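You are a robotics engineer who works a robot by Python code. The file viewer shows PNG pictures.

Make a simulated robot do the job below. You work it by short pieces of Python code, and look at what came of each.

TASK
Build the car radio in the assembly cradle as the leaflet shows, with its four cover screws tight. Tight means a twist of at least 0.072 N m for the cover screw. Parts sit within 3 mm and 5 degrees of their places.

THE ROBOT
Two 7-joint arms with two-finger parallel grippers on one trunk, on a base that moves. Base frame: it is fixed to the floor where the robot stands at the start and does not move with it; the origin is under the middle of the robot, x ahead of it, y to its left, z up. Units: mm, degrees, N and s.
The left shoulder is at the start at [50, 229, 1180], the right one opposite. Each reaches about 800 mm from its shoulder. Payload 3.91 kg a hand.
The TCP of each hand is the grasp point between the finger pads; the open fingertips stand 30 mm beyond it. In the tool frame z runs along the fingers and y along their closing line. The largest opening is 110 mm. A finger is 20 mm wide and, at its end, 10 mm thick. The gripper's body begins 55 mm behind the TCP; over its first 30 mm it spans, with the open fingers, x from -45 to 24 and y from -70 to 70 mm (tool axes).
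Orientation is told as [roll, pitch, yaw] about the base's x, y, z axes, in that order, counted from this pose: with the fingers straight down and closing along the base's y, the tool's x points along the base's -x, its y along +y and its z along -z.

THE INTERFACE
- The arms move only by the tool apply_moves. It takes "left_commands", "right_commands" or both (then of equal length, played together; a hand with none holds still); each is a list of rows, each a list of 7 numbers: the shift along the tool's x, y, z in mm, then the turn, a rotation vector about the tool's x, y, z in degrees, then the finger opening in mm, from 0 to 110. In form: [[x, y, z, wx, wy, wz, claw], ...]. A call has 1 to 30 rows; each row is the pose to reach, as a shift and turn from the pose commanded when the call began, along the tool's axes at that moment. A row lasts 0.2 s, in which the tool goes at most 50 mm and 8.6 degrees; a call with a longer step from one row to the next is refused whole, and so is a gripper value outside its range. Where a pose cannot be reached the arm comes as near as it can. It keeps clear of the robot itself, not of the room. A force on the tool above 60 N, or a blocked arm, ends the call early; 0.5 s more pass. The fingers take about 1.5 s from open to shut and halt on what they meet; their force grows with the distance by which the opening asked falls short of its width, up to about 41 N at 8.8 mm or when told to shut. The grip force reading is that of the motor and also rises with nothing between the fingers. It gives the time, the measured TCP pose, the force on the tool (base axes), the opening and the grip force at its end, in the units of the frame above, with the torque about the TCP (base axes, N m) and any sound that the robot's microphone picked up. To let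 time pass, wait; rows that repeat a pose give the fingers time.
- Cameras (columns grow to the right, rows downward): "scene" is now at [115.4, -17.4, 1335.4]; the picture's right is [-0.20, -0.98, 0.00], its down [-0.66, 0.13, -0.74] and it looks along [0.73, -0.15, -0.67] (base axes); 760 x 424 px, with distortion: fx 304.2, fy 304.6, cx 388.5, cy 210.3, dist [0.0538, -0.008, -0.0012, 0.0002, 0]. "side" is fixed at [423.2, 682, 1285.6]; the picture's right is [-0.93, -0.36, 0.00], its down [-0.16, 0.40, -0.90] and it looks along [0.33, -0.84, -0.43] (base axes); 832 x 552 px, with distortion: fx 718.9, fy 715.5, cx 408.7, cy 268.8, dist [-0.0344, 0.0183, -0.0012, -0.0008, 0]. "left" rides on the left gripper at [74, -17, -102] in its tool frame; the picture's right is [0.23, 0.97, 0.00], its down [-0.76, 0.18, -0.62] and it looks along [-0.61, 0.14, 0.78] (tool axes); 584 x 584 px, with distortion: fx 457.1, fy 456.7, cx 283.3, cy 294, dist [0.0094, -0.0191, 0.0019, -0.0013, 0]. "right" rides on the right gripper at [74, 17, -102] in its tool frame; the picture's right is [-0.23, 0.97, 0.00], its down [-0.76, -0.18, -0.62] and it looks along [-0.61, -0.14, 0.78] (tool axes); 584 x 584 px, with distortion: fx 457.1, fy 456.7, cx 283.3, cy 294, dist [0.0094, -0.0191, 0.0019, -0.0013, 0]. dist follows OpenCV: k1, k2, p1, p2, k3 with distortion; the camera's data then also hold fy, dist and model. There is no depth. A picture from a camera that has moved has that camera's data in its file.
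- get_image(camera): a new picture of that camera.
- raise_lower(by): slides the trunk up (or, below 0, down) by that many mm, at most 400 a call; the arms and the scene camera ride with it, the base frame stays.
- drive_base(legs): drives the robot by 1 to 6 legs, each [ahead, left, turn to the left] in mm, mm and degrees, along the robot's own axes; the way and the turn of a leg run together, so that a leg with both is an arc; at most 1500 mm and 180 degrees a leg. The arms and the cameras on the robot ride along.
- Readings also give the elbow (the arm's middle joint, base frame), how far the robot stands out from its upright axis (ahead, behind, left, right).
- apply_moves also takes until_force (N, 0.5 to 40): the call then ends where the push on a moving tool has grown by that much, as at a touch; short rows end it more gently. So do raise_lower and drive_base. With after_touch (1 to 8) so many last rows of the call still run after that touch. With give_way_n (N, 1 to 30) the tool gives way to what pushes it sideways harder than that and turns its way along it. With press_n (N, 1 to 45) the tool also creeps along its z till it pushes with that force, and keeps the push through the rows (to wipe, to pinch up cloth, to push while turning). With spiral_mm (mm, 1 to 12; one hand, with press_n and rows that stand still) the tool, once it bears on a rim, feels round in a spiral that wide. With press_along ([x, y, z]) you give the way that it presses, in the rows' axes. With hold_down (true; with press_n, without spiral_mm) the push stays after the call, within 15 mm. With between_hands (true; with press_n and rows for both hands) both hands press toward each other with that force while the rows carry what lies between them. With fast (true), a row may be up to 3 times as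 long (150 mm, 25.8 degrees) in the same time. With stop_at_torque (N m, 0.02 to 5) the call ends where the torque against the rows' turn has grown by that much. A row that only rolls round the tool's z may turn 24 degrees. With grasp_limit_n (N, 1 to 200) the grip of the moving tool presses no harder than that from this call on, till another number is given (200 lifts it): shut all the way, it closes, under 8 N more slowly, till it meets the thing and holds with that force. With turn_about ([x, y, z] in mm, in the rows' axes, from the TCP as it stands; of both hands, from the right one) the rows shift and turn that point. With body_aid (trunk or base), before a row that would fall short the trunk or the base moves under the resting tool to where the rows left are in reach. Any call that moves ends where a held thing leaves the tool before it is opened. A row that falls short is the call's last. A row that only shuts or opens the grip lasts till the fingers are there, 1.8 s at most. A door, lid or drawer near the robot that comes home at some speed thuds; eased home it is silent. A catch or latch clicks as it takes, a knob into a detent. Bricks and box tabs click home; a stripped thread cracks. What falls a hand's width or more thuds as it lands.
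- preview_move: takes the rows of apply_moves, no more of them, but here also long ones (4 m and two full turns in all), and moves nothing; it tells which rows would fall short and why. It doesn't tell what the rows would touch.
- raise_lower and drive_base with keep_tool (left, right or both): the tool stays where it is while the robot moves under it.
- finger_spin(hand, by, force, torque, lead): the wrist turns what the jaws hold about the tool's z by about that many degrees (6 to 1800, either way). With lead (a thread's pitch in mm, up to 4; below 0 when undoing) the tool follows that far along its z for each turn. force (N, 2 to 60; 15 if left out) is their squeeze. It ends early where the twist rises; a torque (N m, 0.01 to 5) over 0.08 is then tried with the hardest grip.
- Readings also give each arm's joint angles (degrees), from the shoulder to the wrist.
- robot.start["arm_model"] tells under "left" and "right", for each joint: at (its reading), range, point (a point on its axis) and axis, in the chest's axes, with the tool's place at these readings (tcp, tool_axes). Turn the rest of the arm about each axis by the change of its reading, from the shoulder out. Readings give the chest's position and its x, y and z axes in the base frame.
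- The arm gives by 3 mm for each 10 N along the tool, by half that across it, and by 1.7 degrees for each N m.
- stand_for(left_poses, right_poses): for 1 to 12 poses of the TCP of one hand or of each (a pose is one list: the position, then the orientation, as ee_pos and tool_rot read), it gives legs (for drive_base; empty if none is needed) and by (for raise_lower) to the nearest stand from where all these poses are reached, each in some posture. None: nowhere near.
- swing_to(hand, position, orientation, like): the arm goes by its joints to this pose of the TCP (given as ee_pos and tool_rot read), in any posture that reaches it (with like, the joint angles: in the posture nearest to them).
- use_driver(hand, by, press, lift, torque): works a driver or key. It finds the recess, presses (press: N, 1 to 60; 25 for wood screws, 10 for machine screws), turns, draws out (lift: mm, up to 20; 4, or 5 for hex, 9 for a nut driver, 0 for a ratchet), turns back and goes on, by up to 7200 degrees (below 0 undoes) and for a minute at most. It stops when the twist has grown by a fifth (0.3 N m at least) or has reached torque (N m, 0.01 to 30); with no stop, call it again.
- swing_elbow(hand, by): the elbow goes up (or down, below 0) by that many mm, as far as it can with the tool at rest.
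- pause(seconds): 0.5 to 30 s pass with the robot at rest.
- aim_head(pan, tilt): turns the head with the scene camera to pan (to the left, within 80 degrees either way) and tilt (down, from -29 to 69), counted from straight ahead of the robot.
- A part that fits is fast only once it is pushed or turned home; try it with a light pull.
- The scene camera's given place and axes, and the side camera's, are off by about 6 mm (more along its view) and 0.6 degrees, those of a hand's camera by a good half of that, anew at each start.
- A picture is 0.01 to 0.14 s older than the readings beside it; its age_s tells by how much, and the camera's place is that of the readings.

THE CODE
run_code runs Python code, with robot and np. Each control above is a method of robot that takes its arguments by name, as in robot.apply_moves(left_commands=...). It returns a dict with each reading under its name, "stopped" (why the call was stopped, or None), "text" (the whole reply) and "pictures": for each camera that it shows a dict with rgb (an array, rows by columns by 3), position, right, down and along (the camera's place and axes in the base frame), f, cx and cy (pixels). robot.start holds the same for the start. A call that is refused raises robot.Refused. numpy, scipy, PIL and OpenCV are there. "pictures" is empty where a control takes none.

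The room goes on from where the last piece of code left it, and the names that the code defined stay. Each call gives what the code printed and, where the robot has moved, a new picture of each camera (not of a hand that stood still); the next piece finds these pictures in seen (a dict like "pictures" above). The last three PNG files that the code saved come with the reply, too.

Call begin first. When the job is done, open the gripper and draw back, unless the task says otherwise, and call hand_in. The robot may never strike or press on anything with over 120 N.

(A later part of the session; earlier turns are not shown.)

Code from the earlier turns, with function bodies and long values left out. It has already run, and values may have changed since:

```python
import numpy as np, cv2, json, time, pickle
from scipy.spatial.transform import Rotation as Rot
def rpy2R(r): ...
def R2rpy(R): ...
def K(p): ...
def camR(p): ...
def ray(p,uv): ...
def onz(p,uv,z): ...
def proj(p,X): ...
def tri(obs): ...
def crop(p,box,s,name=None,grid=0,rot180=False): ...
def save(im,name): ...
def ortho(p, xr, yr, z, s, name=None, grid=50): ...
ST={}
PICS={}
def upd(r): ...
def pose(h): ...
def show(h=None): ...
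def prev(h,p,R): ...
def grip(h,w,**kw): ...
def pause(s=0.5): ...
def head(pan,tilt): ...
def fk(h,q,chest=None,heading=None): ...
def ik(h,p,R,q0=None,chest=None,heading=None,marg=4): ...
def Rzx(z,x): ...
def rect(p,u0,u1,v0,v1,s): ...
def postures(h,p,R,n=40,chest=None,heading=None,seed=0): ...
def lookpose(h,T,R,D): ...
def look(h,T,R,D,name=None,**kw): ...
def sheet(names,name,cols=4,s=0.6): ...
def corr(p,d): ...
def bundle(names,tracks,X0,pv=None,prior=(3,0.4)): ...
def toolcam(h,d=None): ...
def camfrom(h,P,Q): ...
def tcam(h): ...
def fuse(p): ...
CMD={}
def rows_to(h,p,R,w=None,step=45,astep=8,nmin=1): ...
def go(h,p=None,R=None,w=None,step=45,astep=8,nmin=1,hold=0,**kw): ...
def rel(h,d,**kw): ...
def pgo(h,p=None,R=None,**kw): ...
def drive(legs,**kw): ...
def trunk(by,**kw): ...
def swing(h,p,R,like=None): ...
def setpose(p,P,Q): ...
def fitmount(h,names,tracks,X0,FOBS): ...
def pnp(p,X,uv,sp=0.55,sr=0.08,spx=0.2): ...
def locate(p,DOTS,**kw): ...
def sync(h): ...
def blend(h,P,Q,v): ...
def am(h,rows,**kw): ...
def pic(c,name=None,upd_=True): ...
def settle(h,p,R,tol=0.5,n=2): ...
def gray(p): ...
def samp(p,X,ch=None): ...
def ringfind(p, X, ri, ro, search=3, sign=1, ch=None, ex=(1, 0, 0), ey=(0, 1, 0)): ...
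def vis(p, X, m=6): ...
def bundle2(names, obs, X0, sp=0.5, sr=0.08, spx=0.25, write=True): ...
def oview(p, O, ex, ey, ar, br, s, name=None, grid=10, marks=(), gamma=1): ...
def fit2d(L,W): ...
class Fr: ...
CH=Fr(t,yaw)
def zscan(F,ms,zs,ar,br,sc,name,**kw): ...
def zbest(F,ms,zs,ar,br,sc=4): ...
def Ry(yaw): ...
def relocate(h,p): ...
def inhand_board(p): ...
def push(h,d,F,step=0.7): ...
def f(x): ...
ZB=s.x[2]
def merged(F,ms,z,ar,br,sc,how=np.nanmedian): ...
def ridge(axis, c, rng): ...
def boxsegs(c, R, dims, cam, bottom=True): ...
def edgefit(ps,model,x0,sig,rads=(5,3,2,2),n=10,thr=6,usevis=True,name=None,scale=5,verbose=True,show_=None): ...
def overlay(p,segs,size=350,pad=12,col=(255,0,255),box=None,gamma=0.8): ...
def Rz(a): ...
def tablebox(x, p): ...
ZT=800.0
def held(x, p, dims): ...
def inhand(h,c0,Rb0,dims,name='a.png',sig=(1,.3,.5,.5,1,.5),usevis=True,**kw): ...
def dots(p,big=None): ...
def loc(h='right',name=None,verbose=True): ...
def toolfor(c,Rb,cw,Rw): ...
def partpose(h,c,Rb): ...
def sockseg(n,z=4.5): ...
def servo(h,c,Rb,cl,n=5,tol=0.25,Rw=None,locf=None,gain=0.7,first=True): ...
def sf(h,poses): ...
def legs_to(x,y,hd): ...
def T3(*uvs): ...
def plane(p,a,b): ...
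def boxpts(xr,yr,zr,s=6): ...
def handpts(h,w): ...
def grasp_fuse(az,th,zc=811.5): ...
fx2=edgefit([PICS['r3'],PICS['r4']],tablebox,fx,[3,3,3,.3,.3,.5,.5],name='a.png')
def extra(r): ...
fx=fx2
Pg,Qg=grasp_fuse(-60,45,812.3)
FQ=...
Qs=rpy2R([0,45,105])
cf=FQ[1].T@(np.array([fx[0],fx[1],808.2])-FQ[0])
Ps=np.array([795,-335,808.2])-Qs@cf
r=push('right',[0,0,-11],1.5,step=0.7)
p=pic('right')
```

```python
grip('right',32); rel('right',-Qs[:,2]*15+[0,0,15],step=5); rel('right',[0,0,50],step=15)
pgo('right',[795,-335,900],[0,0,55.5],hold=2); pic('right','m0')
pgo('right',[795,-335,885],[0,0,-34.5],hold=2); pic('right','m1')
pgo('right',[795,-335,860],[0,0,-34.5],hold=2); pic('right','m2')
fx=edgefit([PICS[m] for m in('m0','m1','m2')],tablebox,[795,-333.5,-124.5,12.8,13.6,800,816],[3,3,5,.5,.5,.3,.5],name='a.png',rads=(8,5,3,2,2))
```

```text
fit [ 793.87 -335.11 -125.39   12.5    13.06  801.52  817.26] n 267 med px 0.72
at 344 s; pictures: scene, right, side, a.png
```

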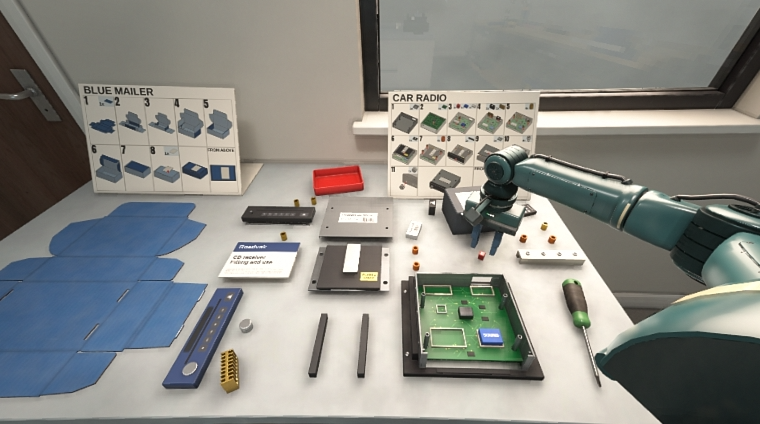

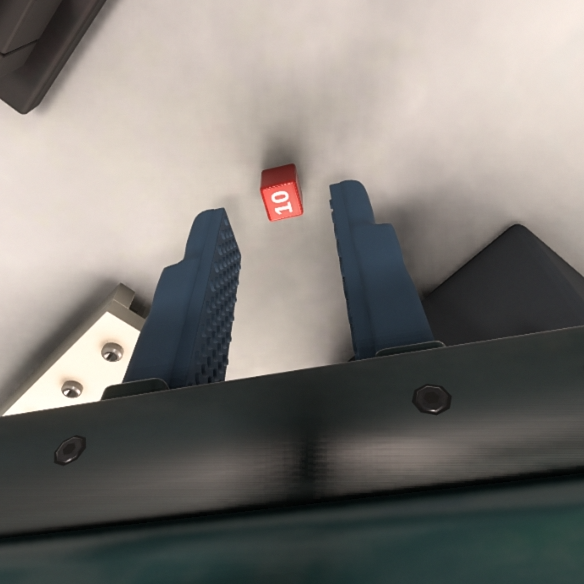

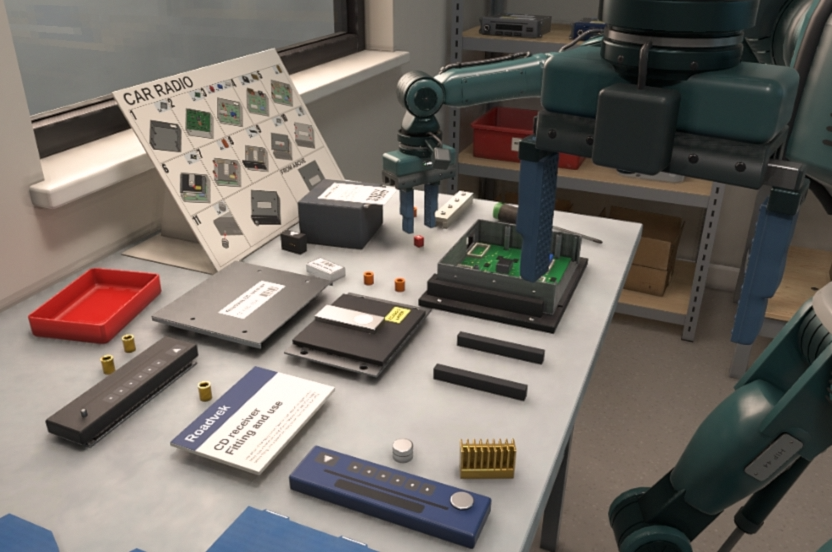

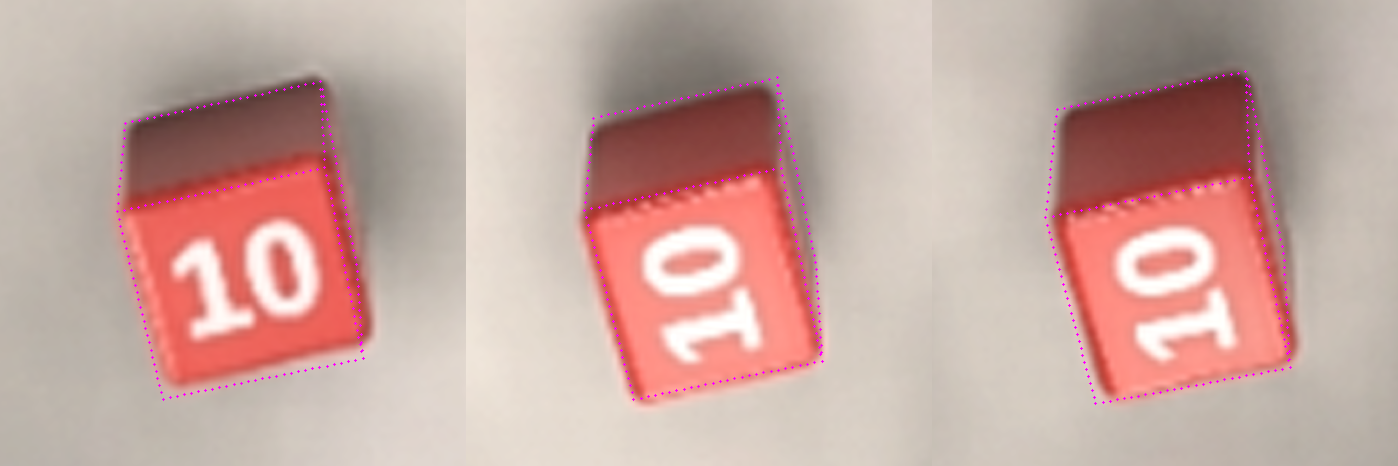

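```python
def pick_box(h,x,dims,relyaw,ztip,force=15,lift=25,name='a.png'):
    Rg=Ry(x[2]+relyaw); tgt=np.array([x[0],x[1],ZT+30+ztip])
    go(h,tgt+[0,0,8],Rg,step=6,hold=1,until_force=3); pic(h)
    r=go(h,tgt+[0,0,3],Rg,step=3,hold=1,until_force=3); pic(h)
    r=go(h,tgt,Rg,step=2,hold=1,until_force=3); pic(h); P,Q=CMD[h]; print('at',P-tgt)
    if r['stopped']: raise RuntimeError('touched')
    grip(h,0,grasp_limit_n=force); pause(.5); show(h)
    c0=Q.T@(np.array([x[0],x[1],ZT+dims[2]/2])-P); c0[1]=0; Rb0=Rg.T@Rz(x[2])
    rel(h,[0,0,lift],step=6,hold=2)
    c,Rb=inhand(h,c0,Rb0,dims,sig=(1.5,.2,.03,.05,.05,.3),name=name); print(c0,c)
    return c,Rb0
dims=(12.8,13.6,16.0)
c,Rb=pick_box('right',fx,dims,90,6.5)
rel('right',[0,0,55]); cl=np.array([32.05,39.95,ZB+dims[2]/2])
P,Q=toolfor(c,Rb,CH.w(cl+[0,0,60]),CH.R); pgo('right',P,Q,hold=1); loc()
servo('right',c,Rb,cl+[0,0,16],n=2)
q=servo('right',c,Rb,cl+[0,0,6.3])
save(overlay(q,sockseg('red'),size=700,pad=30),'b.png')
```

```text
at [-0.58 -0.07  0.1 ]
right pos [792.8, -335.7, 836.2] rot [0.1, 0.0, -35.4] F [-0.3, 0.8, 0.4] T [0.01, 0.0, -0.01] w 12.0 gf 14.7 q [48.1, 61.4, -56.7, 78.3, 72.6, -81.6, 70.9]
fit [-1.35  0.   28.6   0.   -0.01 -0.04] n 22 med px 0.63
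[-0.44  0.   28.6 ] [-1.35  0.   28.6 ]
  loc 25 0.22 [-0.06  0.4   0.5 ]
  part [-0.1  -0.41 -0.29] [ 0.18  0.13 -0.02]
  part [ 0.03 -0.49 -0.05] [ 0.22  0.13 -0.04]
  part [ 0.28 -0.21  0.04] [-0.19 -0.24 -0.01]
  part [0.4  0.69 0.03] [-0.19  0.11 -0.03]
  part [ 0.51 -0.38 -0.01] [-0.21  0.16 -0.02]
  part [-0.54 -0.42 -0.08] [-0.19  0.13 -0.05]
  part [-0.49  0.58  0.94] [-0.24  0.16 -0.03]
at 363 s; pictures: scene, right, side, a.png, b.png
```

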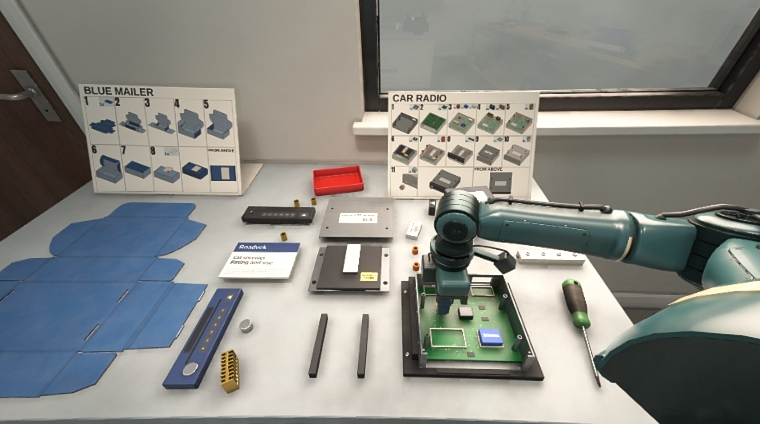

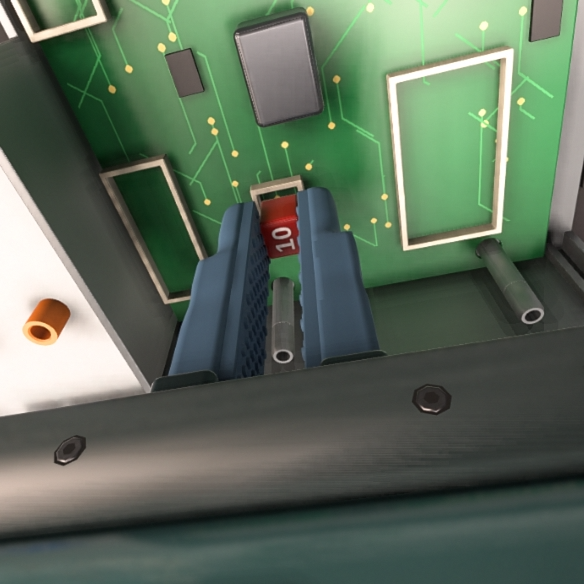

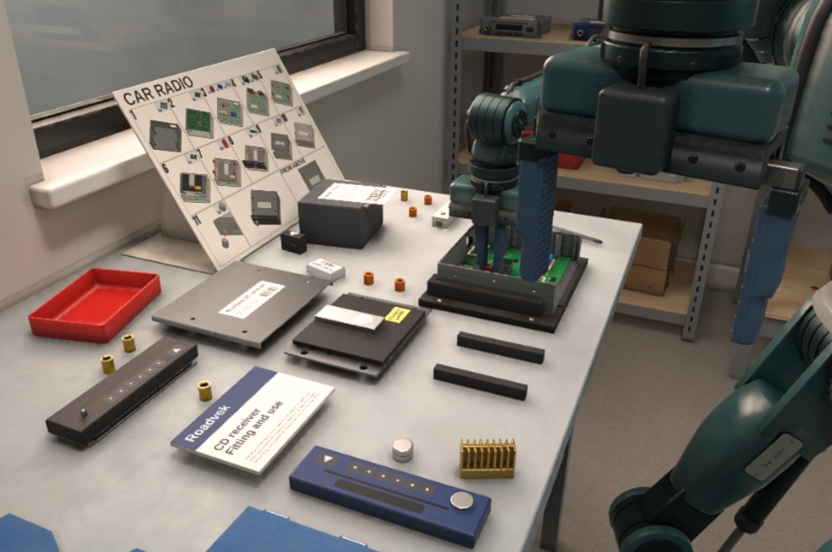

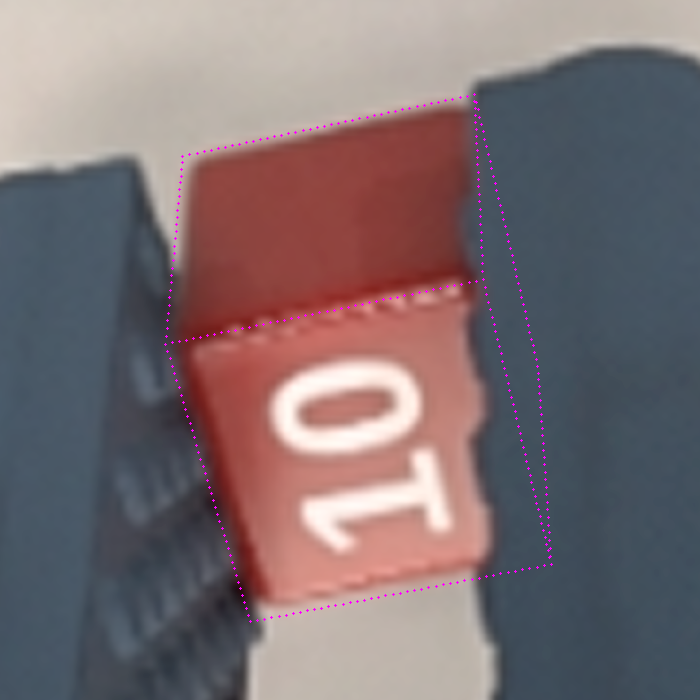

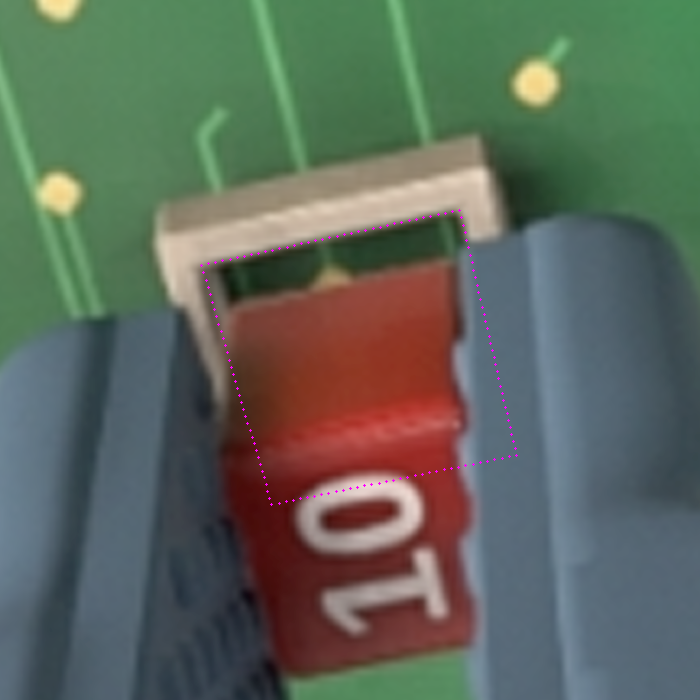

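```python
def descend(h,c,Rb,cl,zs,Rw=None,locf=None,gain=0.6,F=3):
    Rw=CH.R if Rw is None else Rw; locf=locf or loc
    P,Q=toolfor(c,Rb,CH.w(cl),Rw)
    for z in zs:
        P0,Q0=CMD[h]; cw0=P0+Q0@c; t=CH.w(cl+[0,0,z]); cw=cw0+gain*(t-cw0); cw[2]=t[2]
        rv=Rot.from_matrix(Q@Q0.T).as_rotvec(); Qn=Rot.from_rotvec(rv*(0.5 if np.degrees(np.linalg.norm(rv))>0.4 else 0)).as_matrix()@Q0
        r=go(h,cw-Qn@c,Qn,step=2,hold=1,until_force=F)
        q=locf(h,verbose=False); a,rr=partpose(h,c,Rb); print('  z',z,'part',a-cl,rr,ST[h+'_ft_force'])
        if r['stopped']: break
    return q,r
q,r=descend('right',c,Rb,cl,[5.2,3])
if not r['stopped']:
    r=push('right',[0,0,-7],4,step=0.7); q=loc(); print(partpose('right',c,Rb)[0]-cl)
save(overlay(q,sockseg('red'),size=700,pad=30),'b.png')
```

```text
z 5.2 part [-0.02  0.28  4.67] [-0.28  0.17 -0.04] [0.2, 0.0, 0.0]
  z 3 part [-0.07 -0.42  3.81] [-0.25  0.16 -0.03] [0.6, 0.0, 0.3]
  >> heard: snap | stopped in row 9 (right hand): force stop
   push -> [643.3, -214.5, 858.4] [-0.6, -0.3, 0.8] [-0.02, -0.06, 0.01] w 12.0
  loc 17 0.1 [-0.81  0.63 -0.25]
[0.05 0.08 0.22]
at 367 s; pictures: scene, right, side, b.png
```

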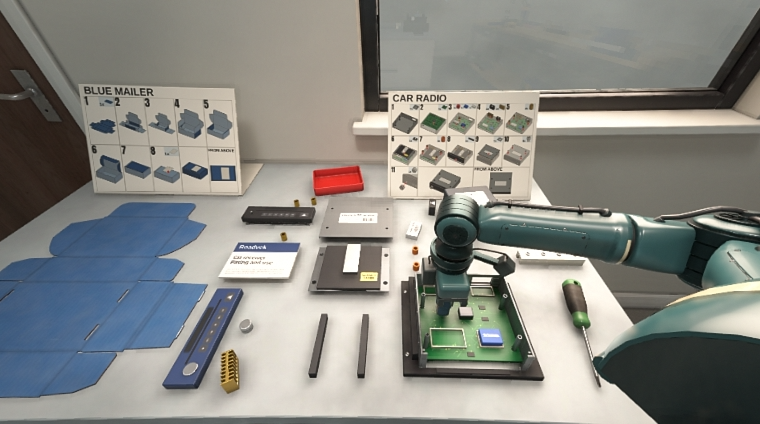

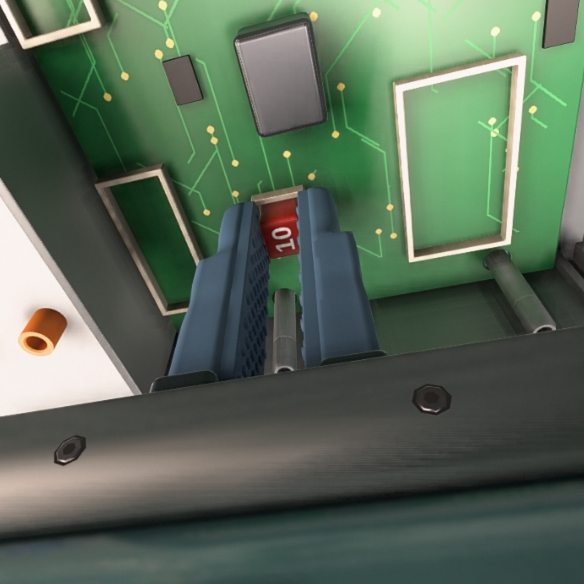

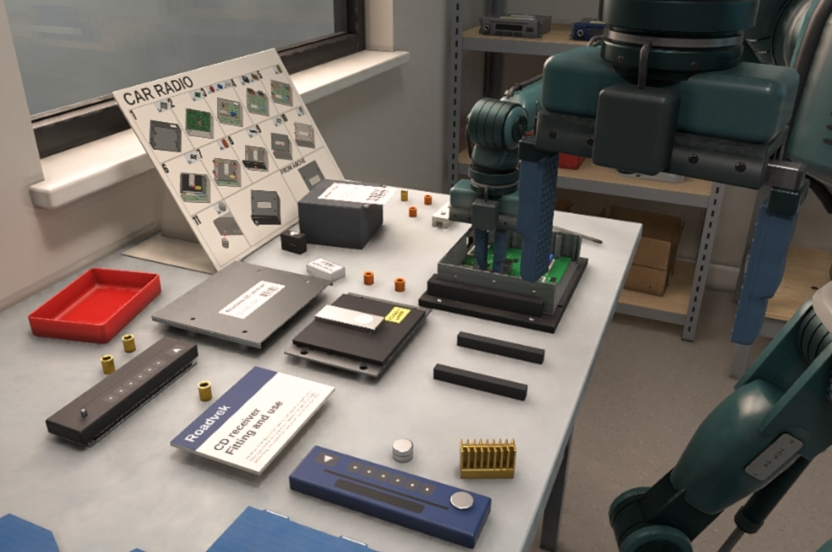

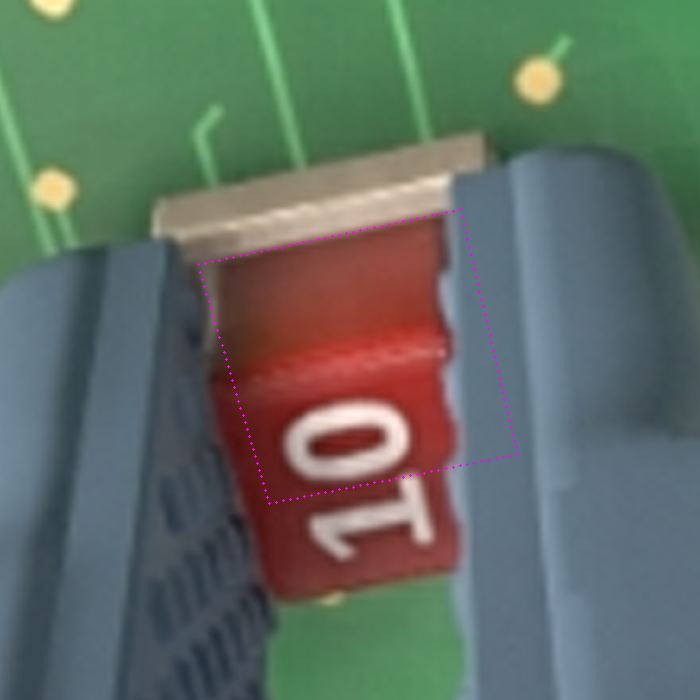

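```python
grip('right',22); rel('right',[0,0,30],step=8); rel('right',[0,0,110]); grip('right',60)
def stand(x,y,hd,cz=None):
    if cz is not None and cz>ST['chest position'][2]+10: trunk(cz-ST['chest position'][2])
    L=legs_to(x,y,hd)
    if np.hypot(*L[0][:2])>8 and x<ST['robot x, y, heading'][0]: drive(L[:1])
    if abs(hd-ST['robot x, y, heading'][2])>2: drive(L[1:])
    L=legs_to(x,y,hd)
    if np.hypot(*L[0][:2])>8: drive(L[:1])
    if cz is not None and cz<ST['chest position'][2]-10: trunk(cz-ST['chest position'][2])
    print('base',ST['robot x, y, heading'],'chest',ST['chest position'])
pgo('right',[700,-330,1060],[0,0,100])
stand(205,-130,55,1110); head(-55,38); show()
pgo('right',[860,-183,930],[0,0,120],hold=2); pic('right','m0')
look('right',[897,-183,812],[0,0,160],200,'m1')
look('right',[897,-183,812],[0,0,70],200,'m2')
look('right',[965,-240,822],[0,20,170],210,'m3');show('right')
sheet(['m0','m1','m2','m3'],'a.png',cols=2,s=1.2)
```

```text
base [202.2, -128.5, 54.4] chest [202.0, -129.4, 1108.6]
left pos [197.3, 353.5, 1055.1] rot [0.2, 0.1, 106.2] F [-0.9, 0.1, 0.6] T [0.02, 0.0, -0.01] w 109.9 gf 0.1 q [119.7, 63.6, -99.4, 112.8, -71.1, 101.0, -78.1]
right pos [760.3, -55.6, 994.7] rot [0.1, -0.1, 130.9] F [-0.3, 0.2, 0.2] T [0.0, -0.01, -0.02] w 60.3 gf 0.1 q [66.5, 77.9, -49.2, 108.3, 91.1, -108.4, -47.8]
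base [202.2, -128.5, 54.4] chest [202.1, -129.3, 1108.6] out [452.0, 295.0, 563.0, 594.0] clock 377.3
right pos [942.5, -238.8, 928.7] rot [-0.1, 20.3, 169.9] F [-0.1, 0.3, -0.5] T [0.0, 0.01, 0.01] w 60.3 gf 0.0 q [48.8, 101.3, -57.1, 89.9, 80.1, -71.0, -121.3]
at 388 s; pictures: scene, right, left, side, a.png
```

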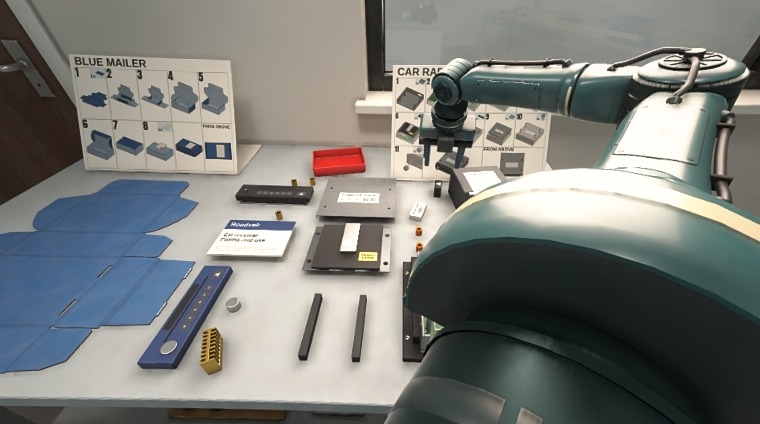

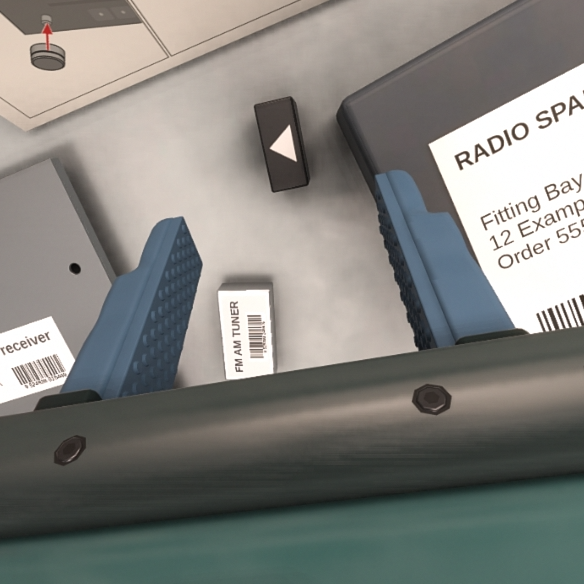

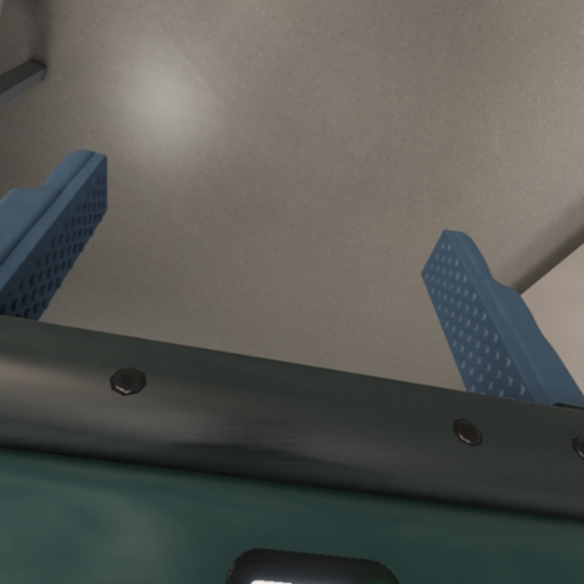

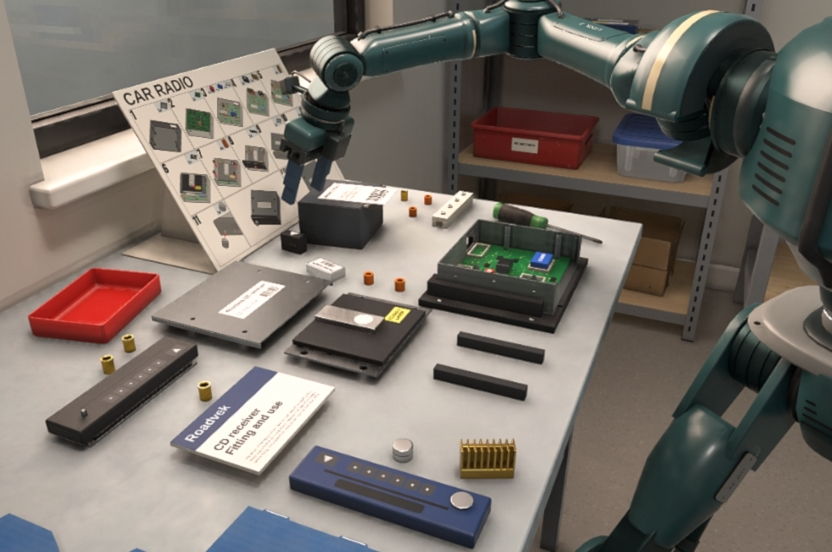

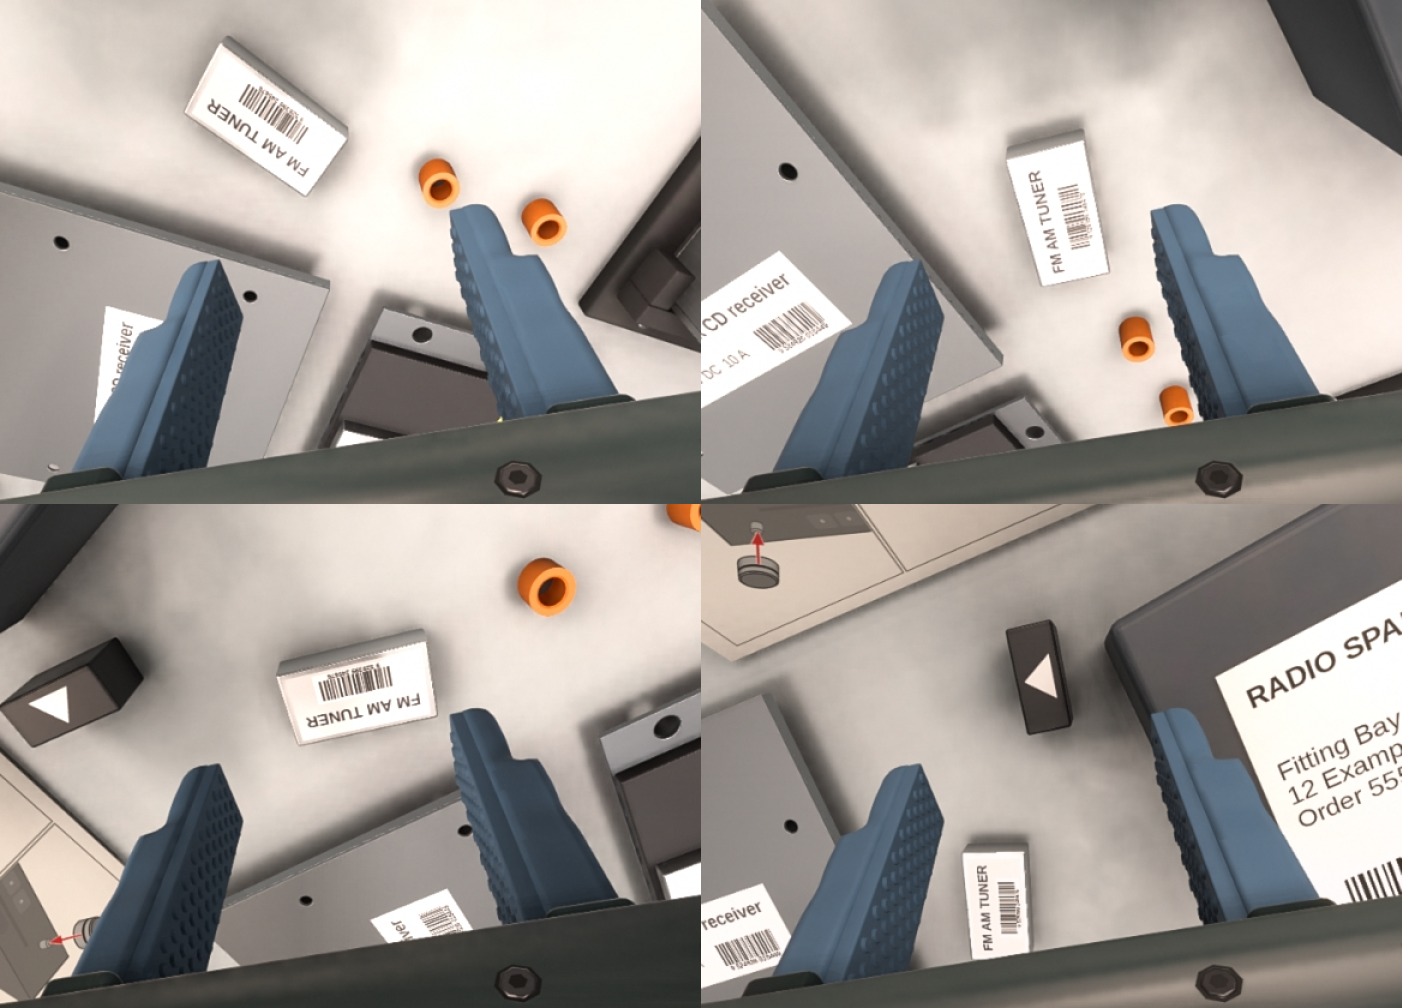

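```python
def init4(p,uvs,z,s=1.2):
    C=np.array([onz(p,np.array(u)/s,z) for u in uvs]); c=C.mean(0); ey=(C[0]+C[3]-C[1]-C[2])/2; ex=(C[2]+C[3]-C[0]-C[1])/2
    print(c,np.degrees(np.arctan2(ex[1],ex[0])),np.linalg.norm(ex),np.linalg.norm(ey)); return [c[0],c[1],np.degrees(np.arctan2(ex[1],ex[0])),np.linalg.norm(ex),np.linalg.norm(ey),800,z]
x0=init4(PICS['m2'],[(277,169),(428,140),(437,213),(298,241)],813.5)
xt=edgefit([PICS[m] for m in('m0','m1','m2')],tablebox,x0,[3,3,3,1,1,.3,2],name='a.png',rads=(5,3,2,2))
print(tri([(PICS['m2'],(68/1.2,219/1.2)),(PICS['m3'],(322/1.2,187/1.2))]))
for m in ('m2','m3'): PICS['plug'+m]=PICS[m]
```

```text
[ 888.96 -183.65  813.5 ] 69.46864999738452 28.9195198226393 55.242393300535674
fit [ 889.13 -184.71   70.47   28.56   55.14  799.35  814.32] n 227 med px 0.53
(array([ 973.65, -237.37,  835.97]), [1.7, 1.4])
at 388 s; pictures: a.png
```

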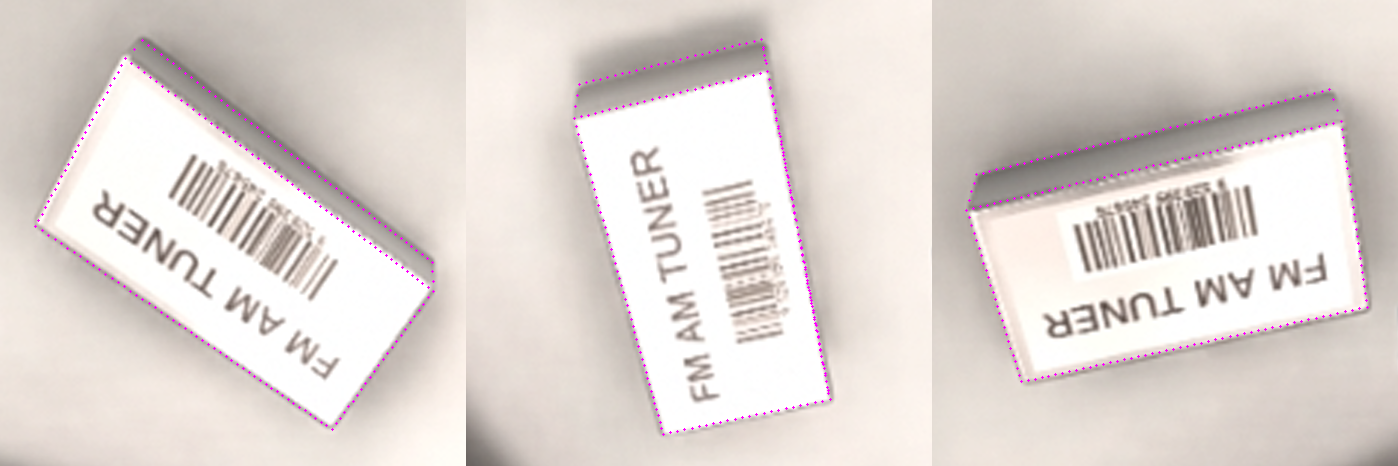

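```python
grip('right',42)
pgo('right',[xt[0],xt[1],900],Ry(xt[2]+90),step=30); pgo('right',[xt[0],xt[1],858],Ry(xt[2]+90),step=15,hold=2); p=pic('right')
dims=(29,55,14.)
xt=edgefit([p],tablebox,[*xt[:3],28.8,55,800,814],[2,2,2,.1,.1,.1,.1],name='c.png')
c,Rb=pick_box('right',xt,dims,90,6.5,force=20)
pgo('right',[800,-150,990],Ry(130),step=30)
stand(185,-100,22,1180); head(-22,38)
cl=np.array([-24.9,36,ZB+dims[2]/2])
P,Q=toolfor(c,Rb,CH.w(cl+[0,0,70]),CH.R); pgo('right',P,Q,hold=1); loc()
servo('right',c,Rb,cl+[0,0,16],n=1)
q,r=descend('right',c,Rb,cl,[12,9,6.5])
save(overlay(q,sockseg('tuner'),size=700,pad=30),'b.png')
```

```text
fit [ 888.81 -184.92   70.71   28.23   55.08  799.97  814.06] n 82 med px 0.31
at [ 0.14 -0.24  0.52]
right pos [889.9, -185.8, 838.1] rot [-0.1, -0.1, 160.8] F [0.1, -0.2, 0.1] T [0.04, 0.03, -0.01] w 29.0 gf 18.4 q [43.5, 90.0, -58.1, 84.1, 91.7, -75.4, -112.7]
fit [-0.2  -0.21 30.02  0.   -0.   -0.62] n 47 med px 0.2
[-0.18  0.   30.02] [-0.2  -0.21 30.02]
base [185.7, -101.5, 21.9] chest [183.6, -101.8, 1180.5]
  loc 25 0.23 [-0.21  0.59  0.66]
  part [-0.11 -1.69  0.79] [-0.01  0.01  0.06]
  z 12 part [ 0.52 -0.59 11.93] [-0.03  0.01  0.07] [0.9, -0.5, -0.7]
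  z 9 part [ 0.44 -0.65  9.61] [-0.06  0.02  0.08] [-0.3, 0.2, -0.2]
  z 6.5 part [-0.3   0.12  5.73] [-0.07  0.07  0.07] [-0.5, 0.0, 0.0]
at 413 s; pictures: scene, right, left, side, c.png, a.png, b.png
```

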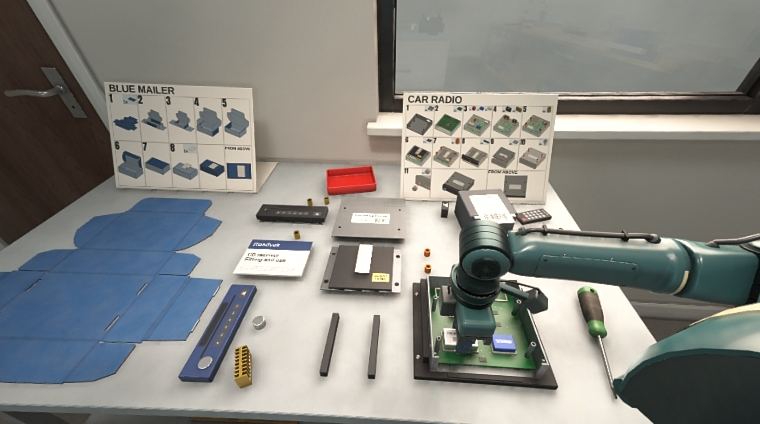

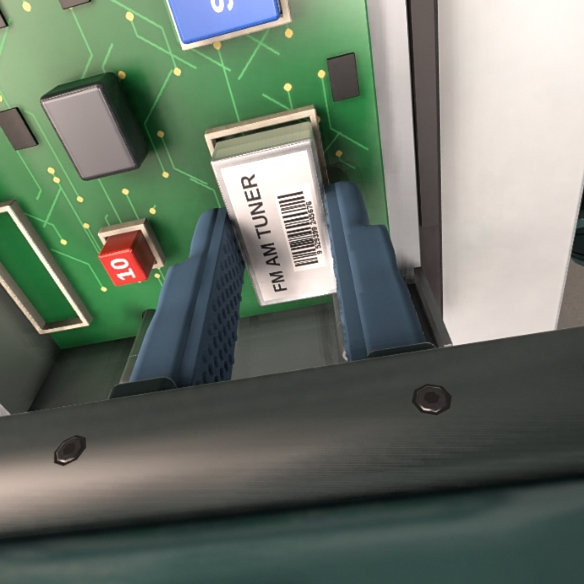

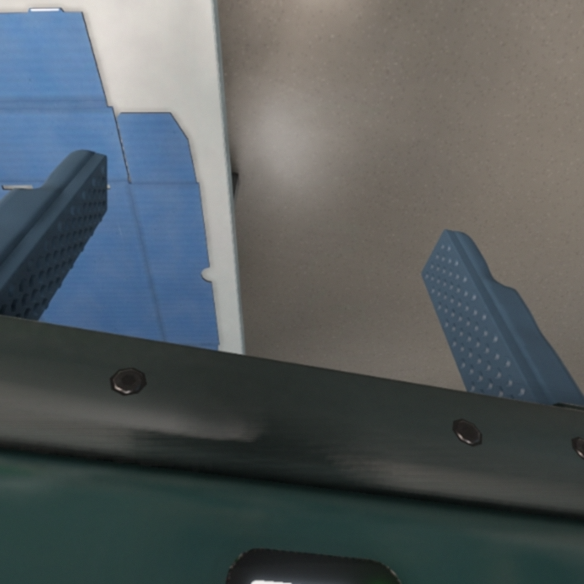

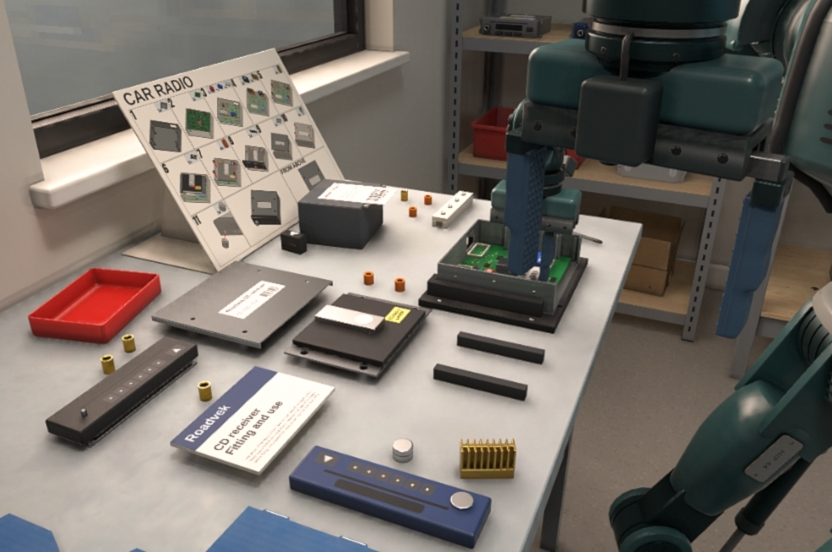

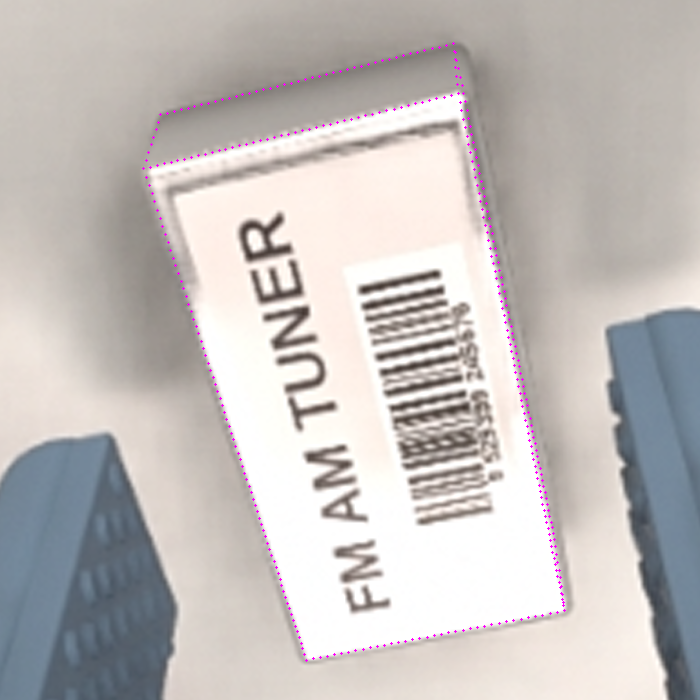

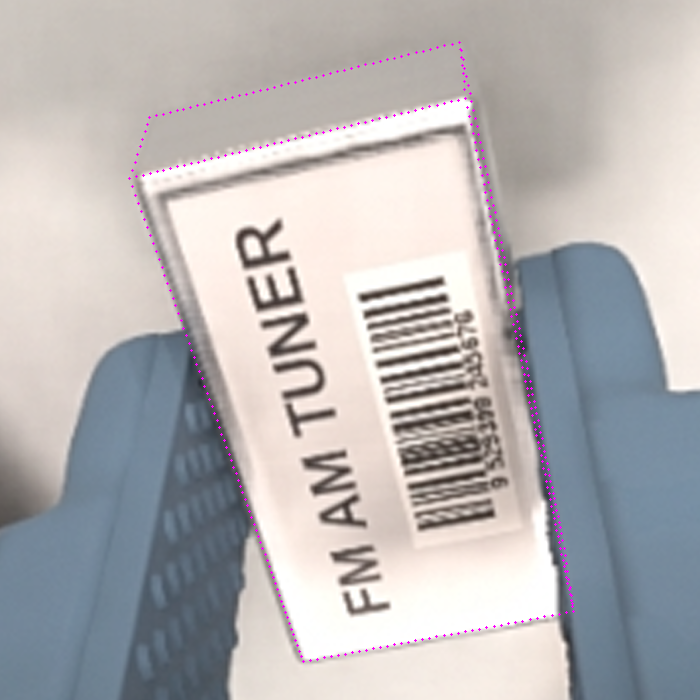

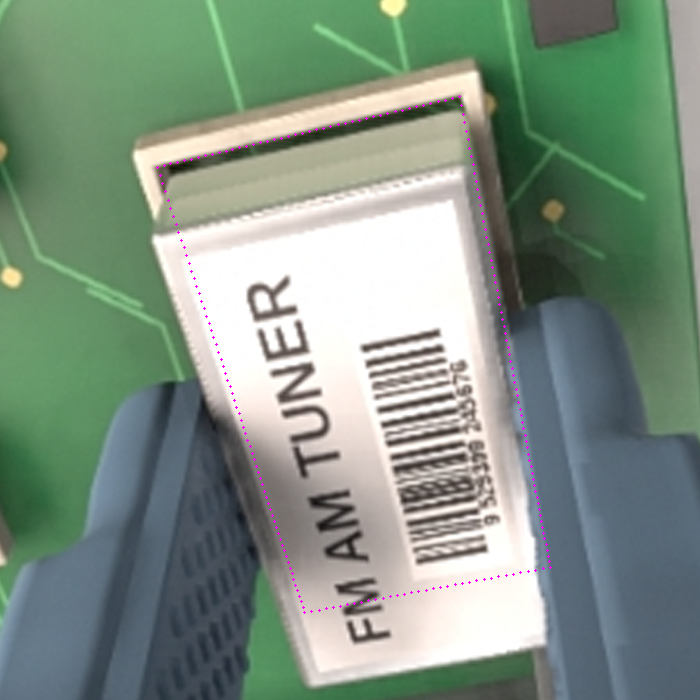

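```python
def seat(c,Rb,cl,zs=(3.5,),F=4,h='right',locf=None,Rw=None):
    q,r=descend(h,c,Rb,cl,zs,locf=locf,Rw=Rw); txt=r['text']
    if not r['stopped']:
        r=push(h,[0,0,-7],F,step=0.7); txt+=r['text']; q=(locf or loc)(h); print(partpose(h,c,Rb)[0]-cl)
    return 'snap' in txt or 'click' in txt
if seat(c,Rb,cl):
    grip('right',38); rel('right',[0,0,30],step=8); rel('right',[0,0,70]); grip('right',80); loc(name='after3')
    pgo('right',[600,50,960],[0,0,90])
    look('right',[565,150,815],[0,0,110],200,'m0');look('right',[565,150,815],[0,0,60],200,'m1');look('right',[565,150,815],[0,0,160],200,'m2'); show('right')
    look('right',[565,150,815],[0,0,20],200,'m3')
    sheet(['m0','m1','m2','m3'],'a.png',cols=2,s=1.2)
    crop(PICS['after3'],(0,0,584,400),2,'b.png')
```

```text
z 3.5 part [-0.11  0.03  3.78] [-0.06  0.06  0.05] [-0.3, 0.9, 0.0]
  >> heard: snap | stopped in row 10 (right hand): force stop
   push -> [585.6, -216.0, 858.5] [0.5, -0.4, 0.2] [0.03, 0.03, 0.02] w 29.0
  loc 15 0.14 [0.15 1.2  0.55]
[0.13 0.05 0.01]
  loc 24 0.19 [-0.05  0.6   0.02]
right pos [572.5, 143.5, 914.4] rot [-0.3, -0.2, 160.0] F [0.2, 1.1, -0.1] T [0.01, -0.01, -0.01] w 80.4 gf 0.1 q [75.6, -1.1, -85.4, 73.4, 74.8, -90.0, -64.0]
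at 433 s; pictures: scene, right, side, a.png, b.png
```

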